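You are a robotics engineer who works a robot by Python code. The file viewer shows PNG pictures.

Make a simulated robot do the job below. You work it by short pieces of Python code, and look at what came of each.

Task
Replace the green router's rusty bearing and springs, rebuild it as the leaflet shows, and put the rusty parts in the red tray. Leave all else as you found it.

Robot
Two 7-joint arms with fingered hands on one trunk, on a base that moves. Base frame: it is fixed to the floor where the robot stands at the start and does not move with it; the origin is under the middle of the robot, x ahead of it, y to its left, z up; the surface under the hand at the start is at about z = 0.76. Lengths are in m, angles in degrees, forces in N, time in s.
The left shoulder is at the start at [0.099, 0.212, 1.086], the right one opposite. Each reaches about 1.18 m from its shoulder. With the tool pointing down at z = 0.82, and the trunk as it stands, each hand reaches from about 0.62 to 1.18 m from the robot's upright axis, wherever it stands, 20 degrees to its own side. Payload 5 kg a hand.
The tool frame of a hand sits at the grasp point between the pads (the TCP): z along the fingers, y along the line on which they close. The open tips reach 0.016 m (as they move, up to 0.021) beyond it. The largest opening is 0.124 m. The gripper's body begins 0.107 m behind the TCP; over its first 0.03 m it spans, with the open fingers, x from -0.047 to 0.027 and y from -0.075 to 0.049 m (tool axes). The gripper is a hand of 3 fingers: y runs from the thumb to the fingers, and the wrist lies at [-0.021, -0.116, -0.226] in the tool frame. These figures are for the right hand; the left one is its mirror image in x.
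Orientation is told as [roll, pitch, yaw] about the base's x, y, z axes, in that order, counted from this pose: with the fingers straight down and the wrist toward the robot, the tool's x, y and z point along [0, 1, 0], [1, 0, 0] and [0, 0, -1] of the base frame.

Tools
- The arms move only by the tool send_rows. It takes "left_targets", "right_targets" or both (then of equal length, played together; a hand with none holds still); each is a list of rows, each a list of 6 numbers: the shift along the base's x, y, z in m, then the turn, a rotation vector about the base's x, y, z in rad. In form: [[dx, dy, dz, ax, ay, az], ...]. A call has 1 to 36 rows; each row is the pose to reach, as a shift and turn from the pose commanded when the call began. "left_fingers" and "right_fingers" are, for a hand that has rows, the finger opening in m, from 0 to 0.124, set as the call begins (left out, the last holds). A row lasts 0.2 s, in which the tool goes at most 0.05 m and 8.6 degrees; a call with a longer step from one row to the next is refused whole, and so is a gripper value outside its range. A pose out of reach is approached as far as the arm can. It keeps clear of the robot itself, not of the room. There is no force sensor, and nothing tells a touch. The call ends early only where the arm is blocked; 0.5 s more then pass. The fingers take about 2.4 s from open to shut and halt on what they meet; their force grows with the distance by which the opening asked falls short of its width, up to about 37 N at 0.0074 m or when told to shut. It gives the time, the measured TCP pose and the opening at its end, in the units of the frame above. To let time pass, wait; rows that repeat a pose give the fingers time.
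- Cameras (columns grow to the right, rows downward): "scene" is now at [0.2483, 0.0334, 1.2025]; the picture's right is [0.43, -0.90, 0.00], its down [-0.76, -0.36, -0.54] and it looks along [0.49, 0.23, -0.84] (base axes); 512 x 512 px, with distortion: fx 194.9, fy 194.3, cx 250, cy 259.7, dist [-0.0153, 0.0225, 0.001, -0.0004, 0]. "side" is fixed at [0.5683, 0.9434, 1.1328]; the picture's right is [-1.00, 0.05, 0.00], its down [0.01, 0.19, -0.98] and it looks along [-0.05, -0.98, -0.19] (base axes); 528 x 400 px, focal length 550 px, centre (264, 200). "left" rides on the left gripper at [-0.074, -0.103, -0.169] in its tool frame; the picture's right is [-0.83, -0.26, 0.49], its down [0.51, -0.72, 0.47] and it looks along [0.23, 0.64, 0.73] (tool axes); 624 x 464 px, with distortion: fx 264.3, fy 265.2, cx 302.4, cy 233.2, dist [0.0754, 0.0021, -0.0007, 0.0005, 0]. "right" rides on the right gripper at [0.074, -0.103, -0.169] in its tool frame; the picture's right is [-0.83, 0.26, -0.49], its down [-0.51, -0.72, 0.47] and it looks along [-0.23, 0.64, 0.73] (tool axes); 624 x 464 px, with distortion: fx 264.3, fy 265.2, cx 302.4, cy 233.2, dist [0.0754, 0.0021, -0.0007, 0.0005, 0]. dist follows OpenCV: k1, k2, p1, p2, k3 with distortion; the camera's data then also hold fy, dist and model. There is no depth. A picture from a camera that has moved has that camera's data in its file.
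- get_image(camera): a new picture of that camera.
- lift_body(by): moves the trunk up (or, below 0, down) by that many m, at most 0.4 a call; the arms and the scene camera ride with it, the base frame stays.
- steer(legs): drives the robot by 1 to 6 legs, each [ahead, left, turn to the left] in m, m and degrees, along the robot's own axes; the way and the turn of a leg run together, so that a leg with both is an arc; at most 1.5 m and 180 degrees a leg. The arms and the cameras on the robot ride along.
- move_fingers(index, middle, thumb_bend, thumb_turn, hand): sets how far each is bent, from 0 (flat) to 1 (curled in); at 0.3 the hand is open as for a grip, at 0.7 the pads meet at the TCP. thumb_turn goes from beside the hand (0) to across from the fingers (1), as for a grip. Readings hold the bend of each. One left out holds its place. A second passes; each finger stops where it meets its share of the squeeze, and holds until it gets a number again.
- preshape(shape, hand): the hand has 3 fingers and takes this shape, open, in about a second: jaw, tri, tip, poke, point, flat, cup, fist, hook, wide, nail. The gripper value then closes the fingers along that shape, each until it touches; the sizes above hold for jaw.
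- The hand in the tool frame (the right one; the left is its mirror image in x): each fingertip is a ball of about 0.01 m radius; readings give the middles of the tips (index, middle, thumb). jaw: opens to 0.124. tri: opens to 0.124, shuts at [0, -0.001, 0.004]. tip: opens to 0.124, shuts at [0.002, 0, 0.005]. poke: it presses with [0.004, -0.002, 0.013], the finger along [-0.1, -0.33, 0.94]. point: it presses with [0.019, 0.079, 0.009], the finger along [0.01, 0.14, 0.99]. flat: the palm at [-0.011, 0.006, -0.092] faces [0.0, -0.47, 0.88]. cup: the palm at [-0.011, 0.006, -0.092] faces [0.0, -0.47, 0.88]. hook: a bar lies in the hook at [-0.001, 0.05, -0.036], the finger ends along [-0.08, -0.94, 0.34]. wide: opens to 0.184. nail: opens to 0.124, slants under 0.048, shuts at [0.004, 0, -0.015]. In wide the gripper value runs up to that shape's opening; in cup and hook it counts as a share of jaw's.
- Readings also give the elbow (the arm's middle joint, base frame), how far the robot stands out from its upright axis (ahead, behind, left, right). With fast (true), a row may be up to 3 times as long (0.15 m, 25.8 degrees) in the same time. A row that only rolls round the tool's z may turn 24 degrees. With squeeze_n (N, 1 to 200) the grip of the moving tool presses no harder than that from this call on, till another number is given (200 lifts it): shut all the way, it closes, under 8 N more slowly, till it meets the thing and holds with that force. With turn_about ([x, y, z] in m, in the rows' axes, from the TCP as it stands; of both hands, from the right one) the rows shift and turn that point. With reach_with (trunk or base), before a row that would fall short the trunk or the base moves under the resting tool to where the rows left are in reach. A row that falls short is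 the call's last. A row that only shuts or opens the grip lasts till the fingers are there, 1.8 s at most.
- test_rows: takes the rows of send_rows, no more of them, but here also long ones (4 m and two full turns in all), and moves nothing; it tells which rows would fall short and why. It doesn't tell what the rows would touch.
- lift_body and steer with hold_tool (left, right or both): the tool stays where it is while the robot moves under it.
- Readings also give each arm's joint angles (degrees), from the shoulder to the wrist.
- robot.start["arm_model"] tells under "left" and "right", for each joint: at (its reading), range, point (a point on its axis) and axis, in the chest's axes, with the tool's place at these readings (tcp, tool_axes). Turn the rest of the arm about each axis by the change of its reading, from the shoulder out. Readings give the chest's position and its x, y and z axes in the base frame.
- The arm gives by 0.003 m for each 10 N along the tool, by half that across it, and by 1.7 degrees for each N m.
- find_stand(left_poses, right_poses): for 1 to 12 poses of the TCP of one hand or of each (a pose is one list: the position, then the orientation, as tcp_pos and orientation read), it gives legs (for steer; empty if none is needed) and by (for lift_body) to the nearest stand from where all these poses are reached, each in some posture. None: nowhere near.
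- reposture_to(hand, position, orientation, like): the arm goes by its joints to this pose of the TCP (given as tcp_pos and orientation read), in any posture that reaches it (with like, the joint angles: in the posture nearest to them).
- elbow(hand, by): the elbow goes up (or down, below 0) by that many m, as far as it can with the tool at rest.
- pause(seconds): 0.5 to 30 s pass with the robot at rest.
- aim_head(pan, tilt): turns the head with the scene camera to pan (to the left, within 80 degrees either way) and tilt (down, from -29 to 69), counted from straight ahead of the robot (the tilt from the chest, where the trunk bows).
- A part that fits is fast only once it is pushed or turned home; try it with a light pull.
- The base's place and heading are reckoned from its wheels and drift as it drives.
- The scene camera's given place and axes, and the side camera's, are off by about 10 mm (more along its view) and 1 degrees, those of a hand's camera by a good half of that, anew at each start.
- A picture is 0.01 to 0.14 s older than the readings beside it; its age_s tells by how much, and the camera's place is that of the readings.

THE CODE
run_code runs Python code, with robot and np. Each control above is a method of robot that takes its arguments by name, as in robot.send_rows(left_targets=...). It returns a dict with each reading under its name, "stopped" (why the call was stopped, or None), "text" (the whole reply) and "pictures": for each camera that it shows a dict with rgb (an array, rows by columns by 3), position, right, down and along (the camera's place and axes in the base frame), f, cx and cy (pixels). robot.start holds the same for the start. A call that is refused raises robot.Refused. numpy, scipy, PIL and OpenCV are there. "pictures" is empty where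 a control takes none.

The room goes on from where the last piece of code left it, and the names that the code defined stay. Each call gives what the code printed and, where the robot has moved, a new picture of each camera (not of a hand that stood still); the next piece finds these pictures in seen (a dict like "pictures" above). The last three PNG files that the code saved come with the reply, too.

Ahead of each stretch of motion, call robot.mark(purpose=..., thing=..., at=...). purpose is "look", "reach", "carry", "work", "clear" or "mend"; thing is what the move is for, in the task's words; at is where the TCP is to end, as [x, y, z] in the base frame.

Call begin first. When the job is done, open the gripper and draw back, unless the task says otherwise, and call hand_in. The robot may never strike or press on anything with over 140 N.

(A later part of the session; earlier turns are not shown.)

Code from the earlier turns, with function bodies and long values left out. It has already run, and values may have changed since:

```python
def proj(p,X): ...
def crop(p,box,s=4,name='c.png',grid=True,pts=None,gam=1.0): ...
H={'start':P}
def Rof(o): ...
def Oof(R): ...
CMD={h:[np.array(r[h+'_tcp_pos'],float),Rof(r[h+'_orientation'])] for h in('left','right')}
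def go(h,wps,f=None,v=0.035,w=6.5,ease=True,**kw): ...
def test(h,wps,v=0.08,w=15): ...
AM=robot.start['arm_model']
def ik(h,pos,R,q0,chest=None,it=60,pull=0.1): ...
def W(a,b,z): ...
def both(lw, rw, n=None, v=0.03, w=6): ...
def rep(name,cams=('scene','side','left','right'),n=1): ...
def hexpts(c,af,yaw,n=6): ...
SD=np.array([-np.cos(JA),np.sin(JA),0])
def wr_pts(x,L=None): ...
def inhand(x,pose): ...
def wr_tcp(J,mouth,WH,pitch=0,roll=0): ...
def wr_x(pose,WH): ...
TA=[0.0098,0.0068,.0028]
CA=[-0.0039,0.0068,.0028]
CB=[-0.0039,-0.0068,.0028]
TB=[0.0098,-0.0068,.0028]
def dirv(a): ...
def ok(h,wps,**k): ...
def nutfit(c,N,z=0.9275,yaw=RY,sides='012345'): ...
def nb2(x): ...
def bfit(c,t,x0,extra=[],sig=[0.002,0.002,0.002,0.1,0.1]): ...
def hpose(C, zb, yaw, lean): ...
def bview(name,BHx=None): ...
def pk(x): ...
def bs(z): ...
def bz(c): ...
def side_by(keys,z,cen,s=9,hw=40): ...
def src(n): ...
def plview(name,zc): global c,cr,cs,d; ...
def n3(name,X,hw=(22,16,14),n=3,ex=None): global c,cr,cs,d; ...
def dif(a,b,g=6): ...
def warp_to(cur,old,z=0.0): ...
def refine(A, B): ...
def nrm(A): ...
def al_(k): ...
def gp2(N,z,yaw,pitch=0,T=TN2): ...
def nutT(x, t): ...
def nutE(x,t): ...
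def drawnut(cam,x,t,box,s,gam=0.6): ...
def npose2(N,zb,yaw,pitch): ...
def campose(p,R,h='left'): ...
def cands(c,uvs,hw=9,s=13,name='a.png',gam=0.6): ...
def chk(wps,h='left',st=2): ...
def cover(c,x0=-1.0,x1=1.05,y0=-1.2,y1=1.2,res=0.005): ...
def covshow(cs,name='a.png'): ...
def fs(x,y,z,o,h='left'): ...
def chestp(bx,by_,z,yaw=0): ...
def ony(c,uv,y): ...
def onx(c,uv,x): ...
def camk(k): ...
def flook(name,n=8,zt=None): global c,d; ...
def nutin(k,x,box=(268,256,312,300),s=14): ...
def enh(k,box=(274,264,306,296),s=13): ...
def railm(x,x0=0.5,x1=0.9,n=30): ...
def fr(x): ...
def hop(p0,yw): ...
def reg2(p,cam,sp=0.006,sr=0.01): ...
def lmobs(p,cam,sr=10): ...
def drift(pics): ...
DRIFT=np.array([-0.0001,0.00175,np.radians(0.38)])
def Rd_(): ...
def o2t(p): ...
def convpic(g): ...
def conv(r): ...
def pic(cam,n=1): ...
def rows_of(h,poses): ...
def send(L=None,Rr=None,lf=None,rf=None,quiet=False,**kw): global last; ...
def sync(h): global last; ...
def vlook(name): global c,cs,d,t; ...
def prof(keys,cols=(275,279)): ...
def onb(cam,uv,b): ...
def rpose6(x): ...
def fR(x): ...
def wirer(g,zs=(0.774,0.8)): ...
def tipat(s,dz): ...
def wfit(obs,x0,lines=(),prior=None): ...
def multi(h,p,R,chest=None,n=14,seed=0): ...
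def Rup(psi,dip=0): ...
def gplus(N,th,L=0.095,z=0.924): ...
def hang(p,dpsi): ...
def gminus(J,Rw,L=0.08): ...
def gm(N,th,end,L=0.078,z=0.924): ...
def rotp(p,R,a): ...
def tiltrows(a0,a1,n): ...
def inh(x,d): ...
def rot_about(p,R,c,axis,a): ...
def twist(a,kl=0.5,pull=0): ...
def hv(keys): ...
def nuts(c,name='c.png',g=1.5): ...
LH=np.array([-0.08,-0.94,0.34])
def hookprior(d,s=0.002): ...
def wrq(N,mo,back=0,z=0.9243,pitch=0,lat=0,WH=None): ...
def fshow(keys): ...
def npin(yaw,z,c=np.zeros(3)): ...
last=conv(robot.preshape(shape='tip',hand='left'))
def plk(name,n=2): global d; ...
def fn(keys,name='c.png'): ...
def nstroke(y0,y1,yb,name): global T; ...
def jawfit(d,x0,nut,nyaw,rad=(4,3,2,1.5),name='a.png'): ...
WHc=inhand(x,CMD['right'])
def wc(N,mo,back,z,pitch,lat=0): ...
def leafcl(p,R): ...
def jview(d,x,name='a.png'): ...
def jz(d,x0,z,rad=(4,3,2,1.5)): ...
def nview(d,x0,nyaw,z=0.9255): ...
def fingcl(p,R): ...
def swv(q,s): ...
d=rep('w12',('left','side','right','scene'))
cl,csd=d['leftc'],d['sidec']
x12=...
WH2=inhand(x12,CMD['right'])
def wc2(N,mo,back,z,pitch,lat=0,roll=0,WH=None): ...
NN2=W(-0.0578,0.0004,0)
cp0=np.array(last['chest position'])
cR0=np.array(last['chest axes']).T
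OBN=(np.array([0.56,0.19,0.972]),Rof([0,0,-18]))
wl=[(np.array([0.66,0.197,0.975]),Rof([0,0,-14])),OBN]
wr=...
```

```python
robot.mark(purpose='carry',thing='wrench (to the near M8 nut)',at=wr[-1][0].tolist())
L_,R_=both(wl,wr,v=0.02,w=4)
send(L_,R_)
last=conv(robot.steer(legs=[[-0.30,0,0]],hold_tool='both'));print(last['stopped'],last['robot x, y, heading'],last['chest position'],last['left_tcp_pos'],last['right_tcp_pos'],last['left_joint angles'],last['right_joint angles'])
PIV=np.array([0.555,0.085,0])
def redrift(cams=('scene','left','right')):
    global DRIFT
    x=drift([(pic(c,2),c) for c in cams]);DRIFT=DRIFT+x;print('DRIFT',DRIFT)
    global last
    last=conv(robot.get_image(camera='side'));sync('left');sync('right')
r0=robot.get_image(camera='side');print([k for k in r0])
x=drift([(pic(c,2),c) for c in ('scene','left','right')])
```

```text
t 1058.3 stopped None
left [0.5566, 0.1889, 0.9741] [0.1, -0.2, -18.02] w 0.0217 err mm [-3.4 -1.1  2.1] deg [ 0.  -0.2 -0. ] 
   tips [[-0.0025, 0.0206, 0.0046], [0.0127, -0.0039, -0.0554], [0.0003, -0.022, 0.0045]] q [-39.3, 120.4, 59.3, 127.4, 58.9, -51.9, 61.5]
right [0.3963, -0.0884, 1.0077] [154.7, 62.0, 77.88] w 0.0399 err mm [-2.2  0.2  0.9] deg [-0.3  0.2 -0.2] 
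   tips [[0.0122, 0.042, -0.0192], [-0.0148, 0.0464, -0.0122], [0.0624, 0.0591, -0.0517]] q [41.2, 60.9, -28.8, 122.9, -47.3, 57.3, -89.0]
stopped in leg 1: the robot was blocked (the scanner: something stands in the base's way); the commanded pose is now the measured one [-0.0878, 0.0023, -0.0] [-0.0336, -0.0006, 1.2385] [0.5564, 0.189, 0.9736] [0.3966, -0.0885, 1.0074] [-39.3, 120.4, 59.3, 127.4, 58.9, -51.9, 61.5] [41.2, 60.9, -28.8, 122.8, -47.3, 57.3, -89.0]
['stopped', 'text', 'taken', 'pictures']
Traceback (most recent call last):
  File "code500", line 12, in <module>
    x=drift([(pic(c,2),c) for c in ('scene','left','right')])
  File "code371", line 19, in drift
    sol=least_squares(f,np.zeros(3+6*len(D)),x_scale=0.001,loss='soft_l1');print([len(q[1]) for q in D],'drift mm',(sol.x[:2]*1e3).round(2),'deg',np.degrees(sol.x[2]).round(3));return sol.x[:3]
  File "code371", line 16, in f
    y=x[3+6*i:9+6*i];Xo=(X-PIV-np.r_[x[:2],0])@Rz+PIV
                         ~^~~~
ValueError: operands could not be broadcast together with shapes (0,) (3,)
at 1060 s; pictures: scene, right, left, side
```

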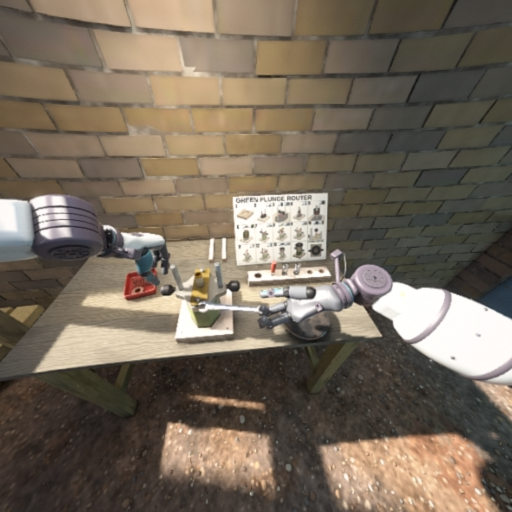

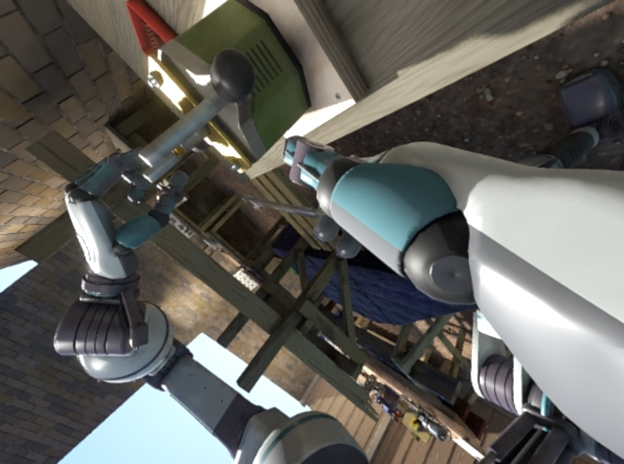

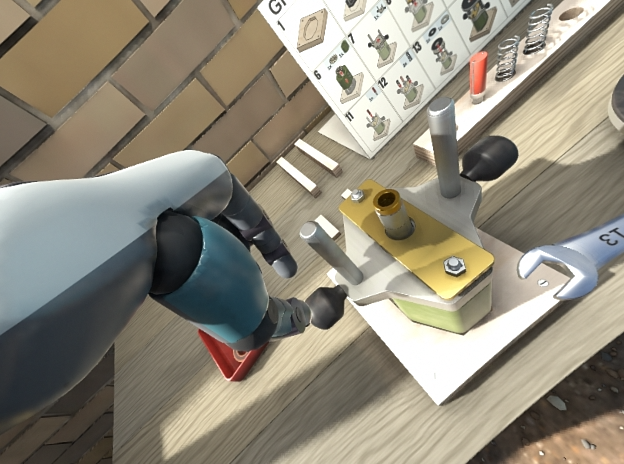

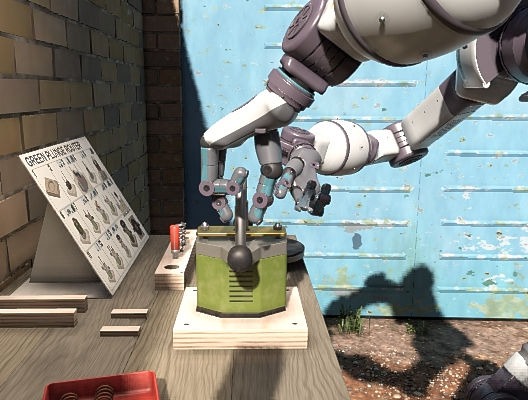

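```python
print(last['text'])
sync('left');sync('right');print(CMD['left'][0],CMD['right'][0])
d=rep('x0',('left','side','right','scene'),2)
crop(d['leftc'],(500,215,624,315),10,'a.png')
crop(d['sidec'],(230,140,340,245),10,'b.png',gam=0.8)
crop(d['rightc'],(220,150,360,260),9,'c.png',gam=0.7)
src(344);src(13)
```

```text
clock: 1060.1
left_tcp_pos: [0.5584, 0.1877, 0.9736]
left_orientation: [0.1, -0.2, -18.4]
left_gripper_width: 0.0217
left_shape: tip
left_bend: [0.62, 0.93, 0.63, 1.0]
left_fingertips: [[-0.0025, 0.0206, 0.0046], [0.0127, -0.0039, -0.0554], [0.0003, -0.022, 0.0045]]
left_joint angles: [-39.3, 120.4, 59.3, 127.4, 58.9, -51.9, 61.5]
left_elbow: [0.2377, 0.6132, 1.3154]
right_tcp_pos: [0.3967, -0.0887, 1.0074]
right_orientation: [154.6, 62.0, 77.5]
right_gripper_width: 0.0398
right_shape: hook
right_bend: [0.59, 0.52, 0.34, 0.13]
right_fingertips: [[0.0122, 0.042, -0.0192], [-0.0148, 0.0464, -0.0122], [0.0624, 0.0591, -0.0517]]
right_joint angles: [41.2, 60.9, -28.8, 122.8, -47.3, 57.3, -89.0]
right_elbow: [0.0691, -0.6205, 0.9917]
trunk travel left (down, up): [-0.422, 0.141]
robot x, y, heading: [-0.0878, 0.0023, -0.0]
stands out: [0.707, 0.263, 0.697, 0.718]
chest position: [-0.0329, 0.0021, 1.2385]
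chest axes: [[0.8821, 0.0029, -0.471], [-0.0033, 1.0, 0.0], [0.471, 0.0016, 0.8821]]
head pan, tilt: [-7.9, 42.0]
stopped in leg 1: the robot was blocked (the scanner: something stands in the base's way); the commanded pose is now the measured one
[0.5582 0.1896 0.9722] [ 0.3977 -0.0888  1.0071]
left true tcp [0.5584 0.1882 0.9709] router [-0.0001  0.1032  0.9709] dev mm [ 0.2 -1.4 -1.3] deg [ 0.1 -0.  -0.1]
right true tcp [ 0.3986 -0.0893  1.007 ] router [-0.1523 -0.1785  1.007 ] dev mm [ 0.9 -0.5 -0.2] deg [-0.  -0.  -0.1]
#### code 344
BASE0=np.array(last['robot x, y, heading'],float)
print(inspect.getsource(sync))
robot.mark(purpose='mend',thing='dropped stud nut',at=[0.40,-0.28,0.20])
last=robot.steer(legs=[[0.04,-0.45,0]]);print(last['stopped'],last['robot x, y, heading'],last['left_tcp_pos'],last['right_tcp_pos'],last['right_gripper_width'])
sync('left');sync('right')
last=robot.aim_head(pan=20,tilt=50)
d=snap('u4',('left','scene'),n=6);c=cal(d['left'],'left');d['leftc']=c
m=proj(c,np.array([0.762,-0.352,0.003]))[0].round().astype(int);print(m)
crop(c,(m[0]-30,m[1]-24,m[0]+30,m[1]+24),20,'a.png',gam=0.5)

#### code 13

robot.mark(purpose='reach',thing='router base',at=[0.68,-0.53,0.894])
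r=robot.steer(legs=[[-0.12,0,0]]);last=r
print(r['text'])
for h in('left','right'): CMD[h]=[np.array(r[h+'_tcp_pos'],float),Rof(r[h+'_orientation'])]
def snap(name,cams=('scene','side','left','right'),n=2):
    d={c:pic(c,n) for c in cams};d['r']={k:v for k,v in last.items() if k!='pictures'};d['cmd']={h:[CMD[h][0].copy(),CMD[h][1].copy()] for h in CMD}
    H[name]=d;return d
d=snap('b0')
at 1060 s; pictures: scene, side, a.png, b.png, c.png
```

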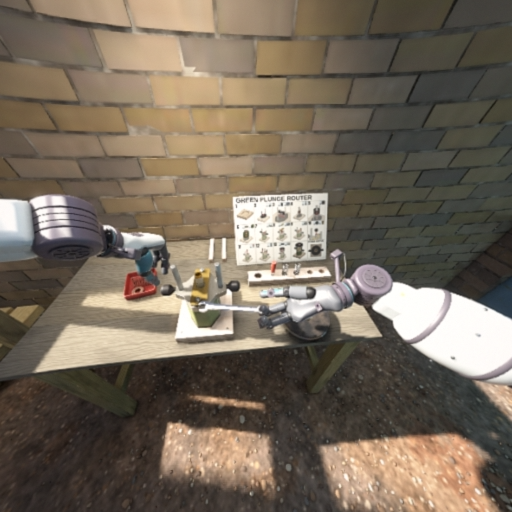

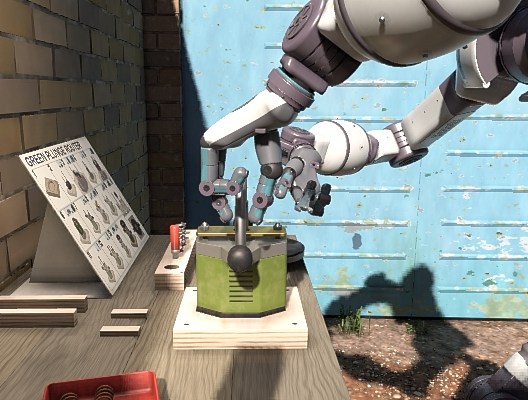

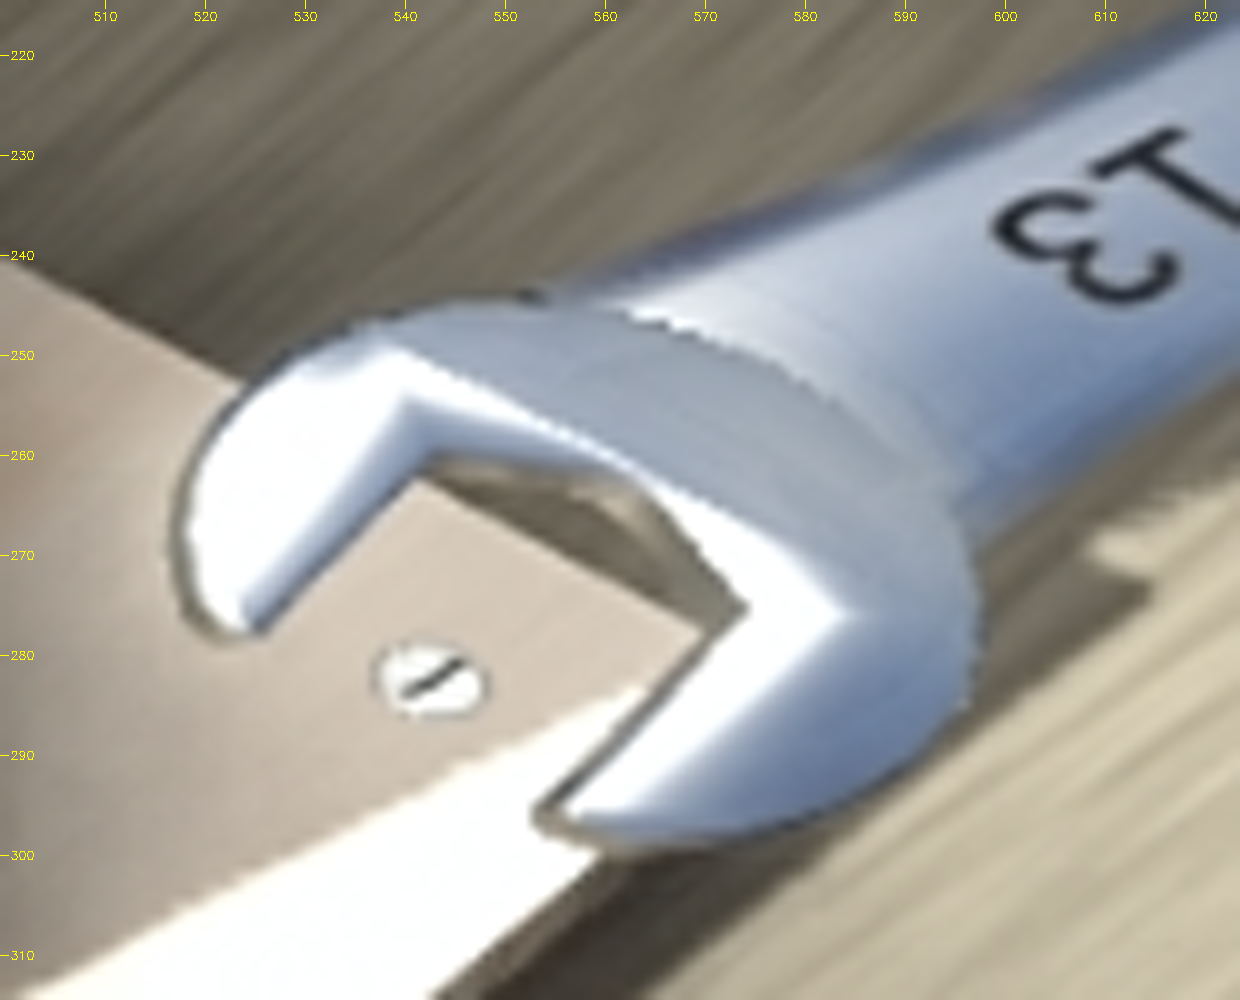

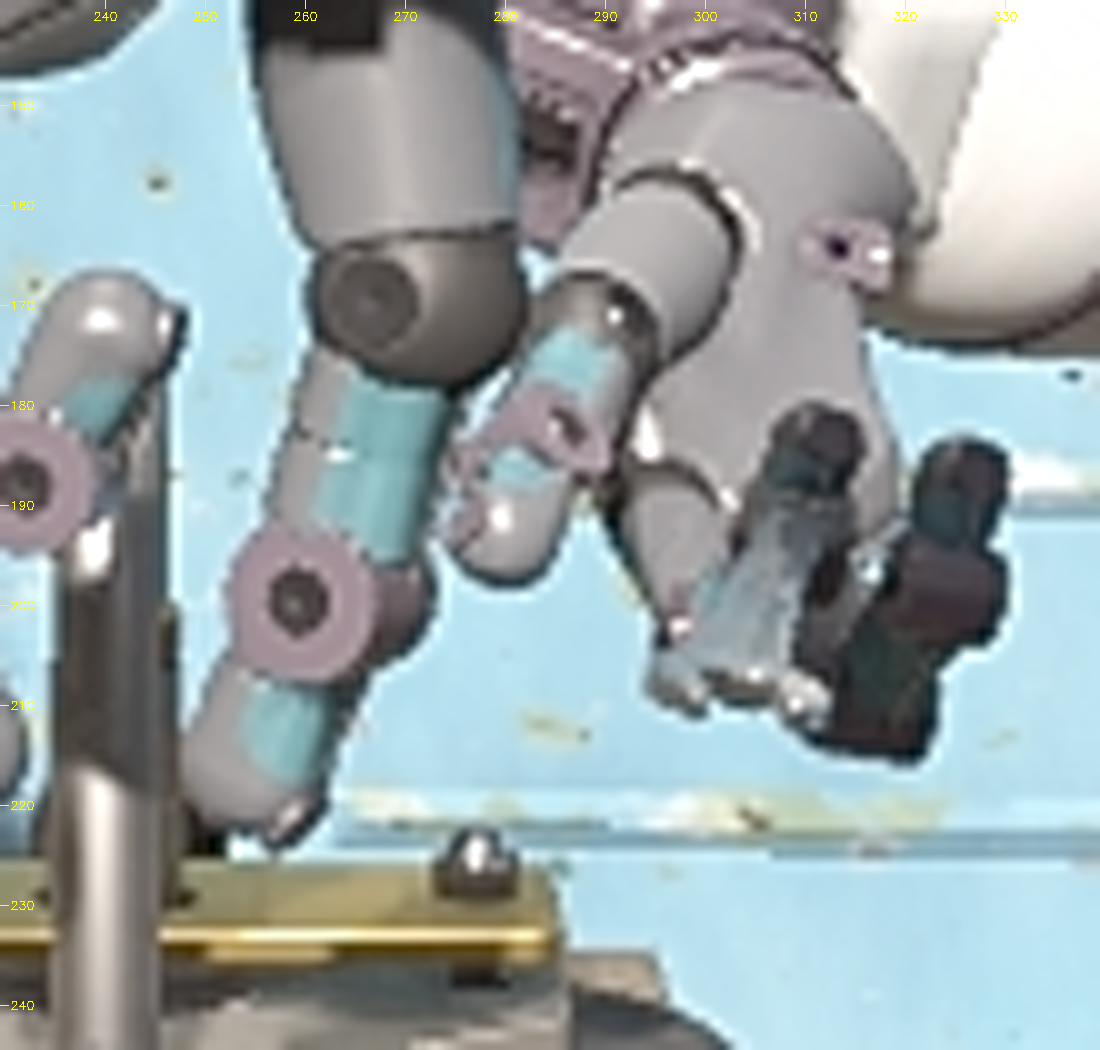

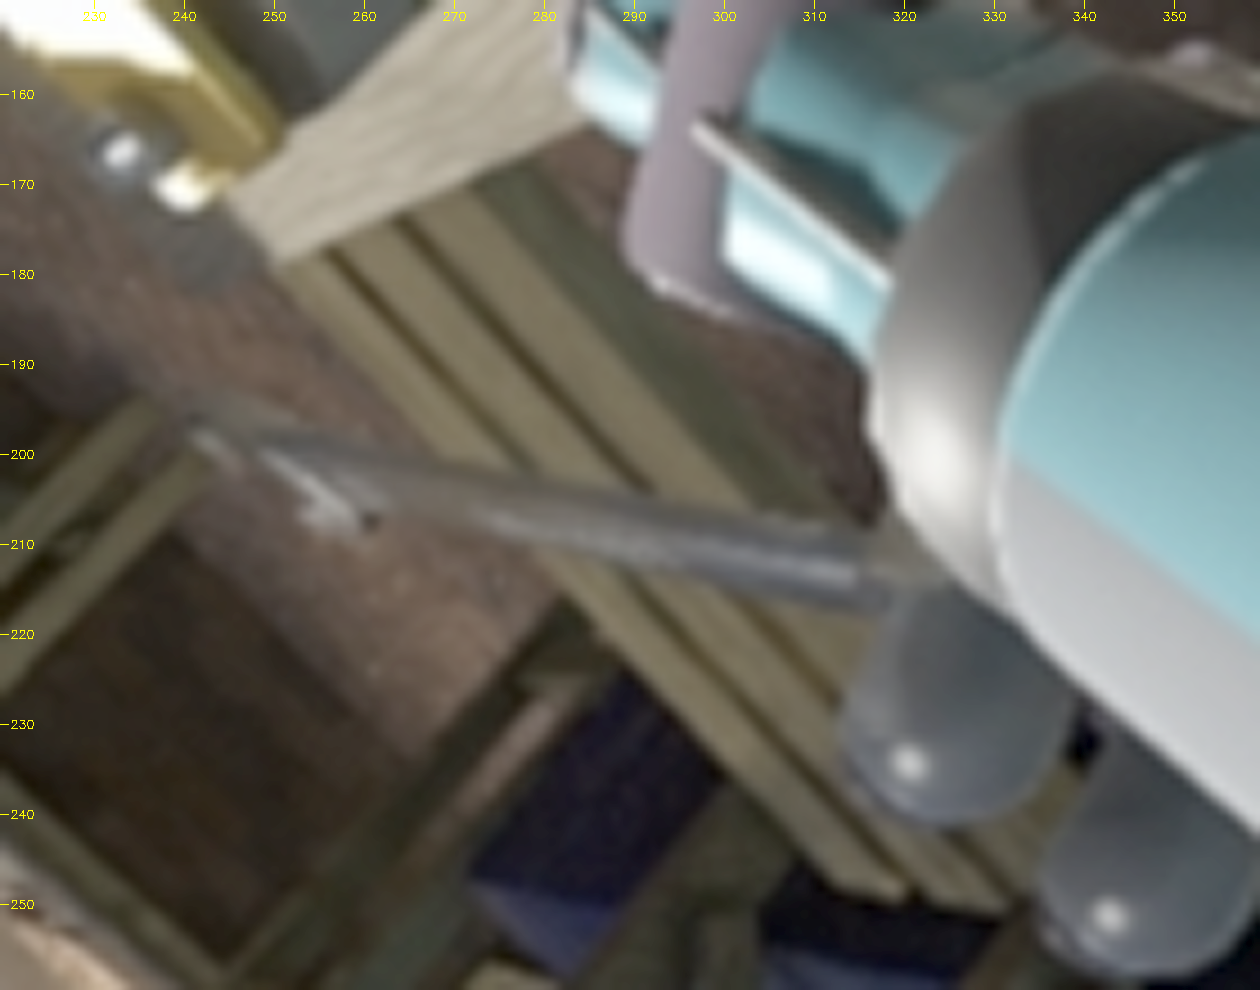

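```python
cl,csd=d['leftc'],d['sidec']
x13=wfit([(cl,(524.5,277.5),TB,.5),(cl,(541.5,261),CB,.5),(cl,(574,275.5),CA,.5),(cl,(555.5,295.3),TA,.5),(csd,(298.5,208.5),TB,.5),(csd,(308,209),TA,.5)],np.r_[0.455,0.05,0.95,100,3,0],prior=hookprior(d))
jview(d,x13);inh(x13,d)
WH3=inhand(x13,CMD['right']);print(WH3, np.degrees(np.arccos(WH3[1][:,2]@LH/np.linalg.norm(LH))), WH3[1].T@LH)
y=nutfit(cl,NN2,yaw=17.5);crop(cl,(435,245,480,290),16,'b.png',pts=proj(cl,hexpts(y[:3],0.013,y[3],4)))
```

```text
[ 0.453   0.0678  0.9492 93.4427  2.6947 -4.5952] [-0.6  1.8  0.1 -1.8  0.3 -0.5 -0.6 -1.1  4.3  1.   1.9  0.7 -0.7  1.4 -0.6]
left ring [-0.2984 -0.048   0.0134] mid [-0.2228 -0.0554  0.0172] n [ 0.04 -0.08 -1.  ] u [ 0.99 -0.1   0.05]
right ring [ 0.0121  0.0509 -0.019 ] mid [0.0405 0.0897 0.0398] n [ 0.15 -0.86  0.49] u [0.37 0.51 0.77]
(array([0.0699, 0.1285, 0.0977]), array([[ 0.1089, -0.9832,  0.1464],
       [ 0.5106, -0.071 , -0.8568],
       [ 0.8529,  0.1681,  0.4943]])) 16.440401483533435 [-0.1988  0.2026  0.9618]
fit n [3, 6, 6, 4, 5, 6] med px 0.51
nut [-0.0587  0.0002  0.9275] 18.60522483517651
at 1060 s; pictures: a.png, b.png
```

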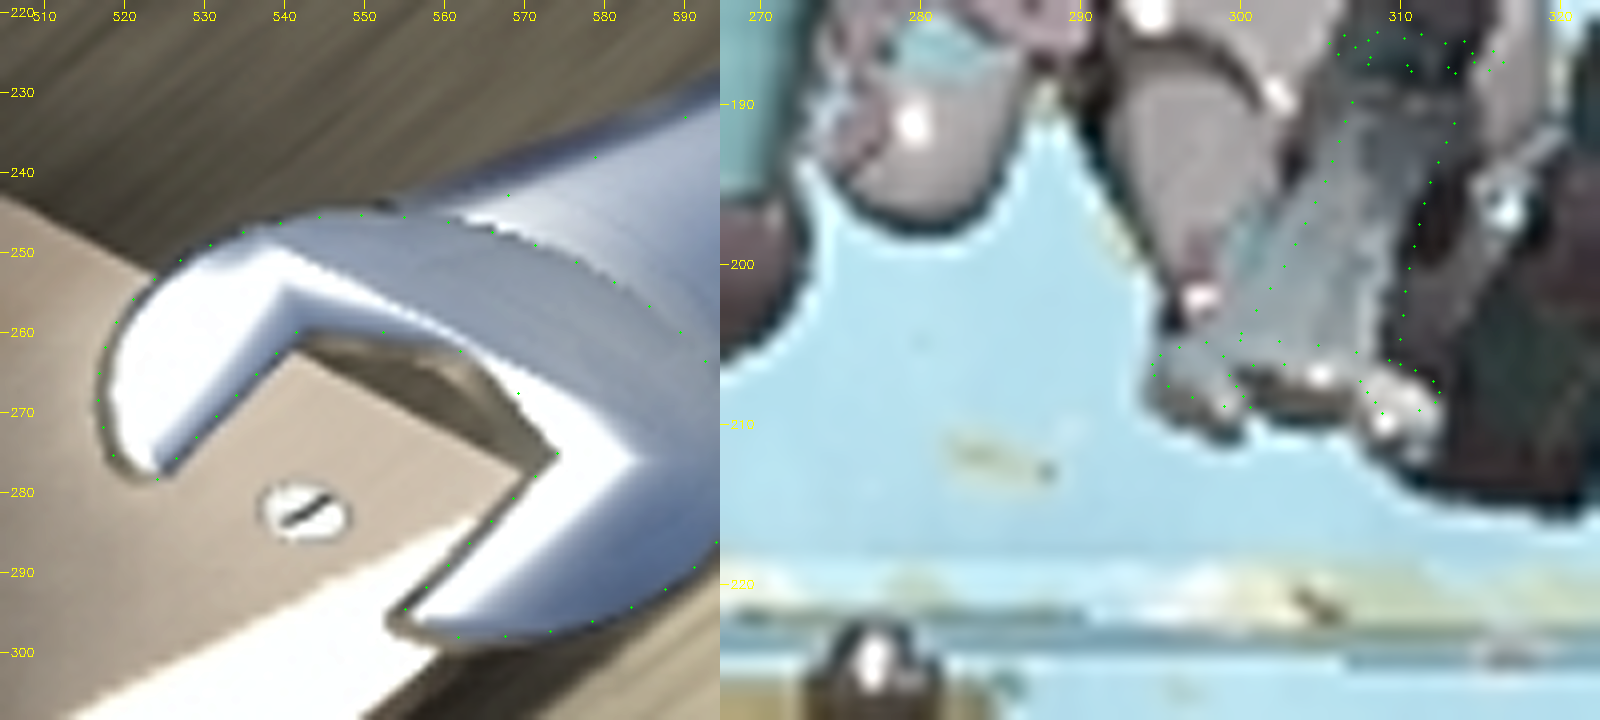

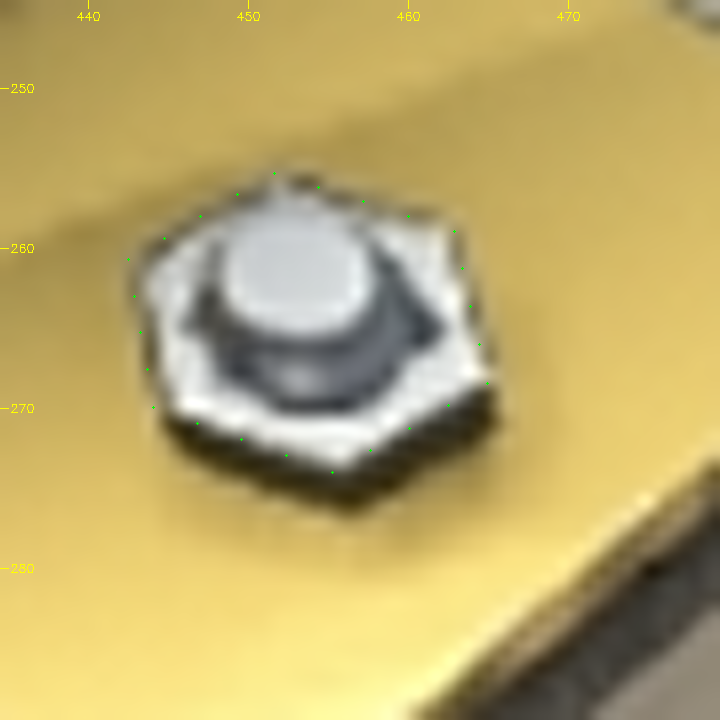

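```python
NN2=y[:3].copy();NN2[2]=0
cp0=np.array(last['chest position']);cR0=np.array(last['chest axes']).T
for dz in (0,0.12):
  for smax in (0,20,40):
    q=np.array(last['right_joint angles']);o=[]
    for m in (78,65,55,45,35,25,15,5):
        p,R=swv(wc2(NN2,m,0,0.924,5,WH=WH3),smax*min(1,(78-m)/45))
        q,e,mg,pts=ik('right',p,R,q,(cp0+[0,0,dz],cR0));o.append((m,round(e,3),round(mg)))
        if m==35: q35=(q.round(0),pts[3].round(2),pts[5].round(2),np.round(Oof(R)))
    print(dz,smax,[(a,float(b),c) for a,b,c in o],q35)
for smax in (20,40):
  for mend in (55,45,35,25):
    ms=np.arange(78,mend-1,-5.)
    print(smax,mend,test('right',[wc2(NN2,78,0.02,0.93,5,WH=WH3)]+[swv(wc2(NN2,m,0,0.924,5,WH=WH3),smax*min(1,(78-m)/45)) for m in ms])[:230])
```

```text
0 0 [(78, 0.0, 13), (65, 0.0, 3), (55, 0.047, 0), (45, 0.106, 0), (35, 0.119, 0), (25, 0.082, 0), (15, 0.062, 0), (5, 0.134, 0)] (array([ -11.,   -8.,  -20.,  144., -150.,   52.,  -52.]), array([-0.29, -0.14,  0.84]), array([ 0.14, -0.08,  0.94]), array([165.,  64.,  28.]))
0 20 [(78, 0.0, 13), (65, 0.0, 5), (55, 0.0, 0), (45, 0.063, 0), (35, 0.105, 0), (25, 0.123, 0), (15, 0.097, 0), (5, 0.093, 0)] (array([   9.,   24.,  -21.,  144., -137.,   52.,  -31.]), array([-0.13, -0.39,  0.8 ]), array([ 0.21, -0.16,  0.96]), array([160.,  67.,  42.]))
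0 40 [(78, 0.0, 13), (65, 0.0, 8), (55, 0.0, 4), (45, 0.0, 1), (35, 0.023, 0), (25, 0.079, 0), (15, 0.105, 0), (5, 0.088, 0)] (array([  43.,   56.,  -46.,  144., -116.,   33.,  -23.]), array([ 0.09, -0.6 ,  0.96]), array([ 0.27, -0.2 ,  1.02]), array([156.,  71.,  58.]))
0.12 0 [(78, 0.0, 24), (65, 0.0, 15), (55, 0.0, 10), (45, 0.0, 7), (35, 0.0, 6), (25, 0.0, 8), (15, 0.0, 12), (5, 0.0, 18)] (array([  48.,   48.,  -86.,  138.,  -52.,  -49., -108.]), array([ 0.11, -0.55,  1.03]), array([ 0.14, -0.1 ,  1.  ]), array([165.,  64.,  28.]))
0.12 20 [(78, 0.0, 24), (65, 0.0, 17), (55, 0.0, 12), (45, 0.0, 8), (35, 0.0, 6), (25, 0.0, 5), (15, 0.0, 6), (5, 0.0, 1)] (array([   3.,   26.,  -23.,  138., -129.,   37.,  -47.]), array([-0.17, -0.41,  0.94]), array([ 0.19, -0.16,  1.01]), array([160.,  67.,  42.]))
0.12 40 [(78, 0.0, 24), (65, 0.0, 19), (55, 0.0, 15), (45, 0.0, 12), (35, 0.0, 10), (25, 0.0, 7), (15, 0.0, 5), (5, 0.0, 6)] (array([  35.,   54.,  -51.,  134., -110.,   25.,  -43.]), array([ 0.05, -0.58,  1.05]), array([ 0.26, -0.2 ,  1.03]), array([156.,  71.,  58.]))
20 55 every row is in reach
right fingertips at the last pose, as now bent (base frame): [[0.381, -0.018, 0.945], [0.358, -0.002, 0.941], [0.426, -0.054, 0.924]]
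20 45 right hand would fall short: row 3 (row 3: joint 4 at its end (1 is at the shoulder); short by 0.018 m and 4.0 degrees; the last pose is in reach with the trunk moved by 0.05 m; with reach_with the robot looks for a place from whi
20 35 right hand would fall short: row 3 (row 3: joint 4 at its end (1 is at the shoulder); short by 0.045 m and 9.0 degrees; the last pose is in reach with the trunk moved by 0.05 m; with reach_with the robot looks for a place from whi
20 25 right hand would fall short: row 3, 4 (row 3: joint 4 at its end (1 is at the shoulder); short by 0.022 m and 4.0 degrees; the last pose is in reach with the trunk moved by 0.1 m; with reach_with the robot looks for a place from w
40 55 every row is in reach
right fingertips at the last pose, as now bent (base frame): [[0.381, -0.018, 0.945], [0.356, -0.006, 0.941], [0.431, -0.047, 0.925]]
40 45 every row is in reach
right fingertips at the last pose, as now bent (base frame): [[0.365, 0.004, 0.945], [0.34, 0.017, 0.94], [0.414, -0.027, 0.926]]
40 35 right hand would fall short: row 3 (row 3: joint 4 at its end (1 is at the shoulder); short by 0.007 m and 1.0 degrees; the last pose is in reach with the trunk moved by 0.05 m; with reach_with the robot looks for a place from whi
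40 25 right hand would fall short: row 4 (row 4: joint 4 at its end (1 is at the shoulder); short by 0.041 m and 6.0 degrees; the last pose is in reach with the trunk moved by 0.05 m; with reach_with the robot looks for a place from whi
at 1060 s; pictures: scene, side
```

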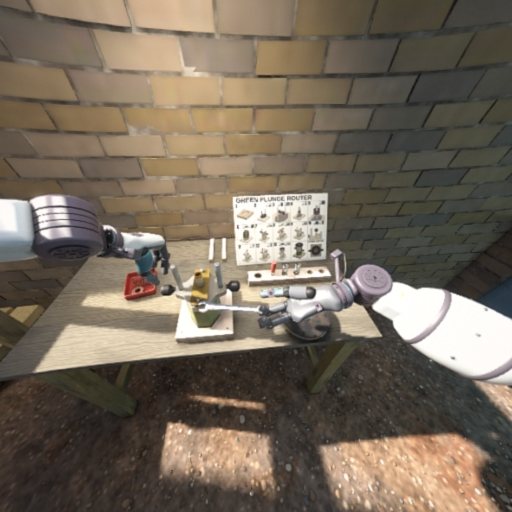

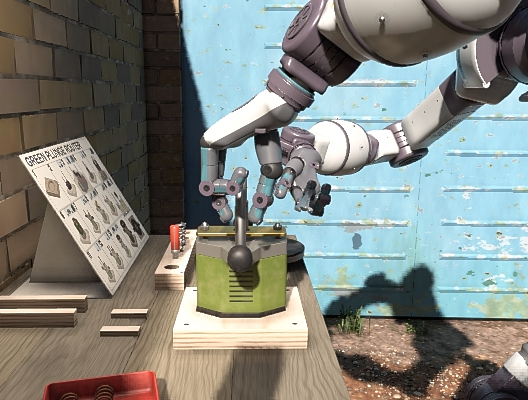

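```python
robot.mark(purpose='reach',thing='near M8 nut (wrench jaw onto it)',at=wc2(NN2,77,0,0.924,5,WH=WH3)[0].tolist())
last=conv(robot.lift_body(by=0.125,hold_tool='both'));print(last['stopped'],last['chest position'],last['chest axes'],last['left_joint angles'],last['right_joint angles'])
print(sync('left'),sync('right'))
for smax in (0,15,30):
    ms=np.arange(78,4,-6.)
    print(smax,test('right',[wc2(NN2,78,0.02,0.93,5,WH=WH3)]+[swv(wc2(NN2,m,0,0.924,5,WH=WH3),smax*min(1,(78-m)/45)) for m in ms])[:300])
d=rep('x1',('left','side','right','scene'),1)
x13=wfit([(cl,(524.5,277.5),TB,.5),(cl,(541.5,261),CB,.5),(cl,(574,275.5),CA,.5),(cl,(555.5,295.3),TA,.5),(csd,(298.5,208.5),TB,.5),(csd,(308,209),TA,.5)],np.r_[0.455,0.05,0.95,100,3,0],prior=hookprior(H['x0']))
jview(d,wr_x(CMD['right'],WH3))
```

```text
None [-0.0904, -0.0004, 1.3669] [[0.9822, 0.0097, -0.1877], [-0.0099, 1.0, 0.0], [0.1877, 0.0018, 0.9822]] [-66.4, 128.9, 51.6, 115.3, 44.2, -40.2, 71.1] [27.5, 52.2, -39.0, 104.6, -49.0, 62.1, -102.2]
[0.5582 0.1895 0.9722] [ 0.3976 -0.0884  1.0074]
0 every row is in reach
right fingertips at the last pose, as now bent (base frame): [[0.344, 0.114, 0.945], [0.347, 0.141, 0.942], [0.335, 0.057, 0.922]]
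15 every row is in reach
right fingertips at the last pose, as now bent (base frame): [[0.344, 0.114, 0.945], [0.34, 0.141, 0.941], [0.349, 0.056, 0.924]]
30 every row is in reach
right fingertips at the last pose, as now bent (base frame): [[0.344, 0.114, 0.945], [0.333, 0.139, 0.94], [0.363, 0.058, 0.926]]
left true tcp [0.558  0.1882 0.9705] router [-0.0005  0.1032  0.9705] dev mm [-0.2 -1.4 -1.7] deg [ 0.3  0.1 -0. ]
right true tcp [ 0.3991 -0.0889  1.0051] router [-0.1518 -0.1781  1.0051] dev mm [ 1.5 -0.5 -2.3] deg [-0.  -0.   0.1]
[ 0.453   0.0678  0.9492 93.4427  2.6947 -4.5952] [-0.6  1.8  0.1 -1.8  0.3 -0.5 -0.6 -1.1  4.3  1.   1.9  0.7 -0.7  1.4 -0.6]
at 1063 s; pictures: scene, side, a.png
```

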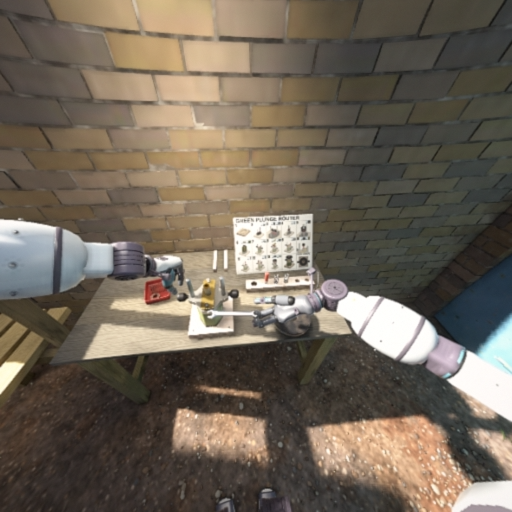

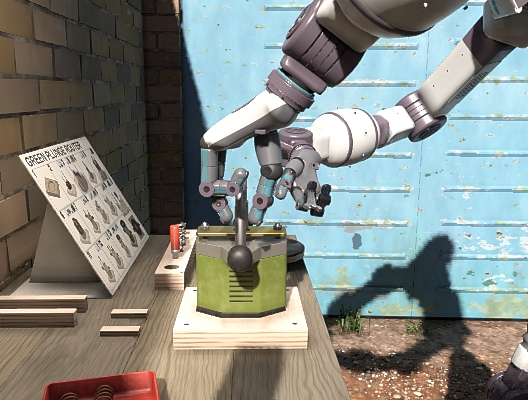

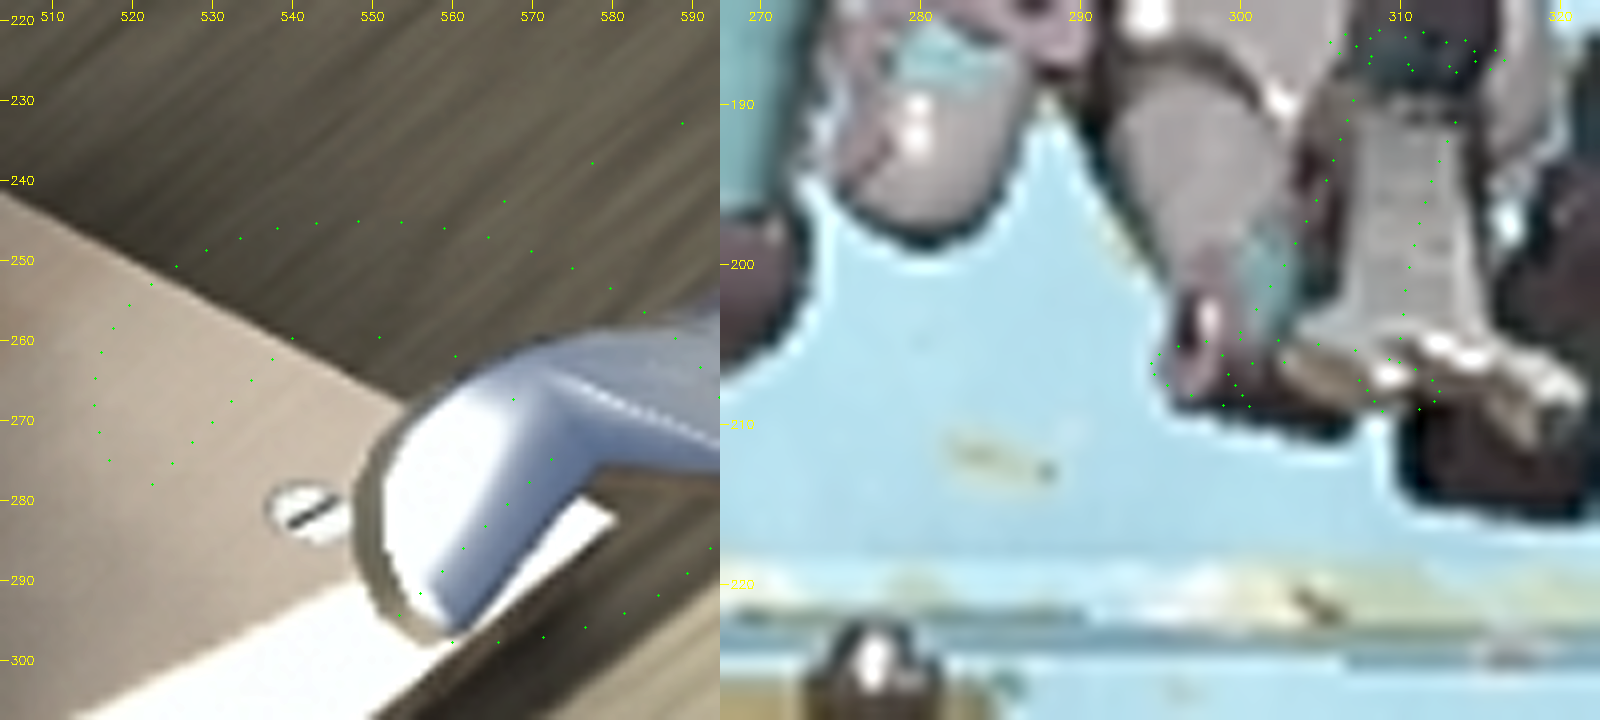

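```python
print('link',CMD['right'][1]@LH)
crop(d['leftc'],(530,240,624,340),10,'a.png')
crop(d['rightc'],(230,160,350,250),9,'c.png',gam=0.7)
```

```text
link [-0.2548 -0.1499  0.9582]
at 1063 s; pictures: a.png, c.png
```

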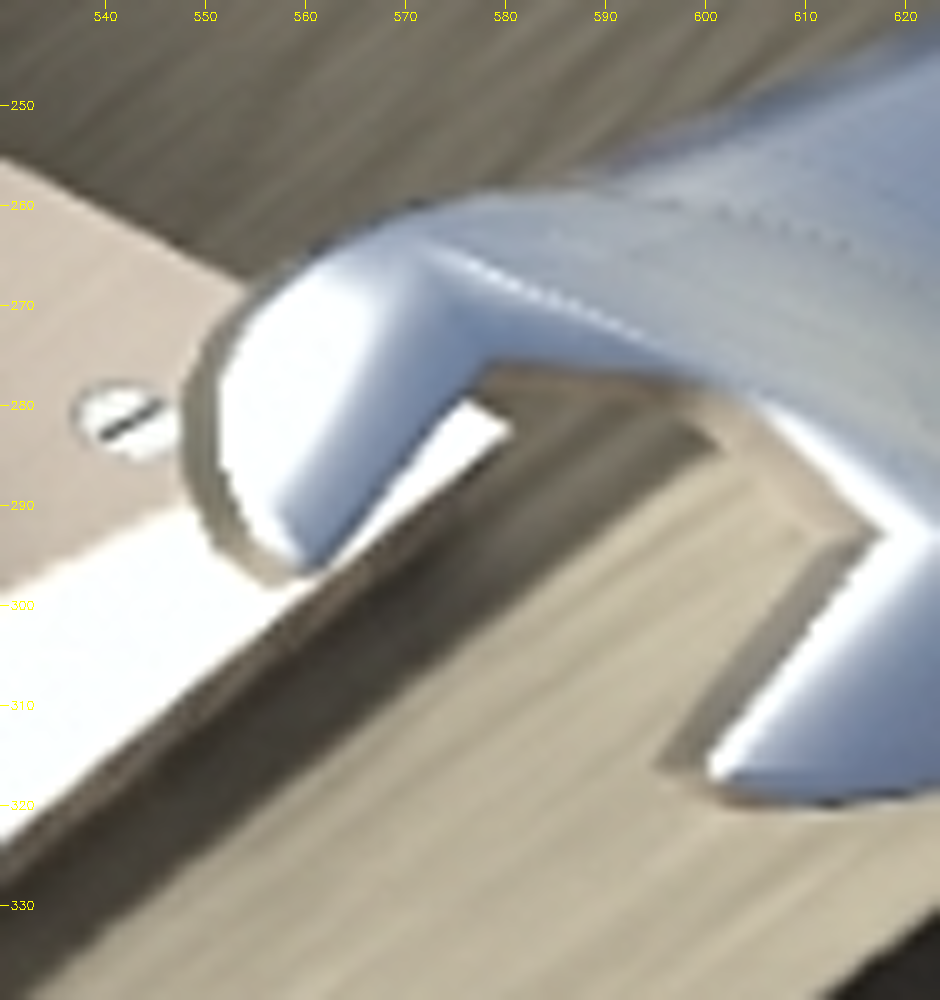

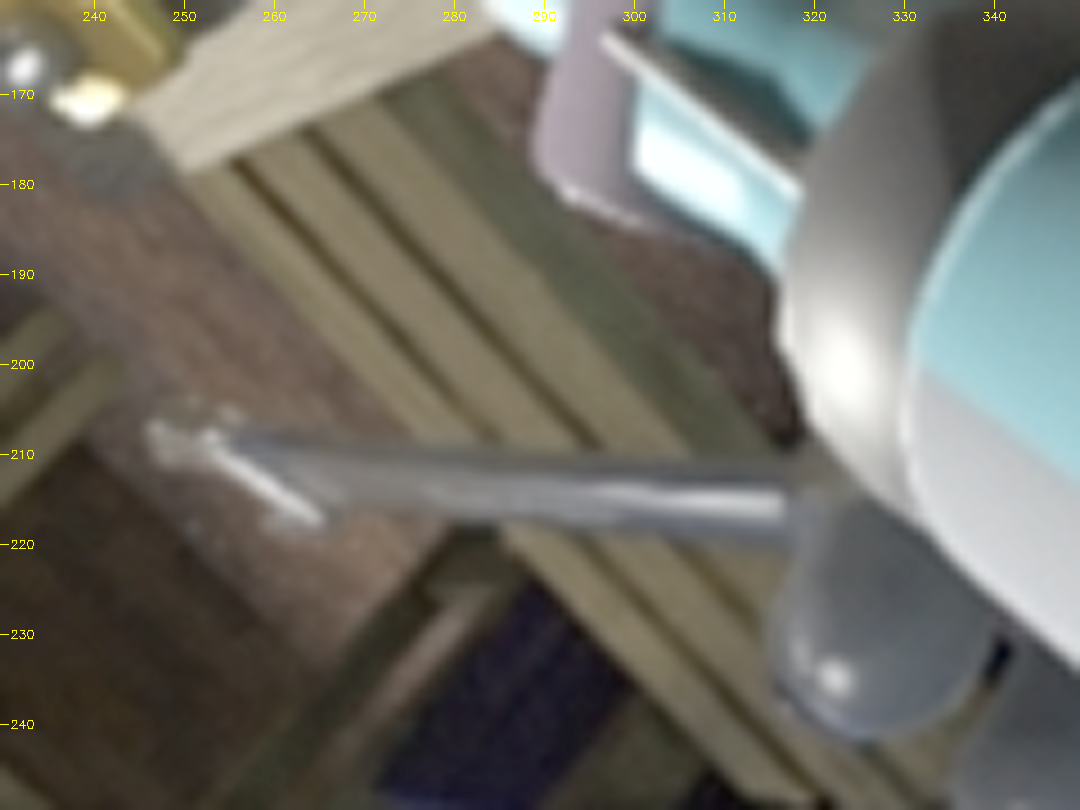

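```python
cl,csd=d['leftc'],d['sidec']
x14=wfit([(cl,(560.5,296),TB,.5),(cl,(578,275.5),CB,.5),(cl,(616.5,293),CA,.5),(cl,(600.5,317),TA,.5),(csd,(309.5,206),TB,.7),(csd,(319,208),TA,.7)],np.r_[0.44,0.07,0.95,100,3,-8],prior=hookprior(d))
inh(x14,d)
WH4=inhand(x14,CMD['right']);print(WH4[0], np.degrees(np.arccos(WH4[1][:,2]@LH/np.linalg.norm(LH))), WH4[1].T@LH)
for WH in (WHc,WH2,WH3,WH4):
    u=-WH[1]@SD;L=LH/np.linalg.norm(LH);e1=np.array([0,0,1.])-L*L[2];e1/=np.linalg.norm(e1);e2=np.cross(e1,L)
    sv=np.cross(WH[1][:,2],u)
    print('az',np.degrees(np.arctan2(u@e2,u@e1)).round(1),'droop',np.degrees(np.arcsin(-u@L)).round(1),'roll rel',np.degrees(np.arcsin(sv@L)).round(1),'normal in tool',WH[1][:,2].round(2))
```

```text
[  0.438    0.0681   0.953   99.0309   0.3146 -12.8106] [ 1.2  2.6 -0.9  0.   1.5 -0.6 -1.9 -2.1  2.1  0.2 -0.3 -0.7 -0.7  0.6 -0.6]
left ring [-0.3005 -0.0476  0.0155] mid [-0.226  -0.0622  0.0162] n [-0.03 -0.22 -0.98] u [ 0.98 -0.19  0.01]
right ring [ 0.0105  0.0501 -0.0216] mid [0.0329 0.086  0.0416] n [-0.01 -0.87  0.5 ] u [0.29 0.47 0.83]
[0.056  0.1238 0.103 ] 10.674081778723234 [-0.1732  0.067   0.9854]
az -10.4 droop 18.4 roll rel 1.8 normal in tool [-0.09 -0.78  0.62]
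az 35.1 droop 21.8 roll rel 8.8 normal in tool [ 0.28 -0.82  0.5 ]
az 20.0 droop 14.3 roll rel 8.0 normal in tool [ 0.15 -0.86  0.49]
az 14.9 droop 10.6 roll rel 0.9 normal in tool [-0.01 -0.87  0.5 ]
at 1063 s; pictures: none, as the robot has not moved
```

```python
w=[wr_tcp([0.47,0.055,0.945],86,WH4,4,-5),wc2(NN2,76,0.028,0.933,6,WH=WH4)]
if ok('right',w):
    go('right',w,v=0.015,w=4)
d=rep('x2',('left','side','right'),1)
x0=wr_x(CMD['right'],WH4)
m=proj(d['leftc'],x0[:3])[0].astype(int);print(m)
crop(d['leftc'],(435,215,555,300),11,'a.png',pts=proj(d['leftc'],wr_pts(x0)))
crop(d['sidec'],(262,200,312,240),22,'b.png',gam=0.8,pts=proj(d['sidec'],wr_pts(x0)[:55:2]))
```

```text
t 1065.5 stopped None
right [0.4064, -0.0684, 1.0061] [-174.1, 66.0, 82.38] w 0.04 err mm [ 0.6  0.7 -0.2] deg [-0.1  0.1  0.1] 
   tips [[0.0125, 0.0417, -0.02], [-0.0148, 0.0464, -0.0122], [0.0624, 0.0591, -0.0517]] q [20.7, 58.4, -41.2, 118.2, -54.3, 31.5, -80.4]
left true tcp [0.5582 0.1883 0.9712] router [-0.0003  0.1034  0.9712] dev mm [ 0.1 -1.2 -1. ] deg [ 0.2 -0.  -0. ]
right true tcp [ 0.4066 -0.0702  1.0053] router [-0.1449 -0.1592  1.0053] dev mm [ 0.7 -1.1 -1. ] deg [-0.1 -0.   0.1]
[490 240]
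at 1066 s; pictures: scene, right, side, a.png, b.png
```

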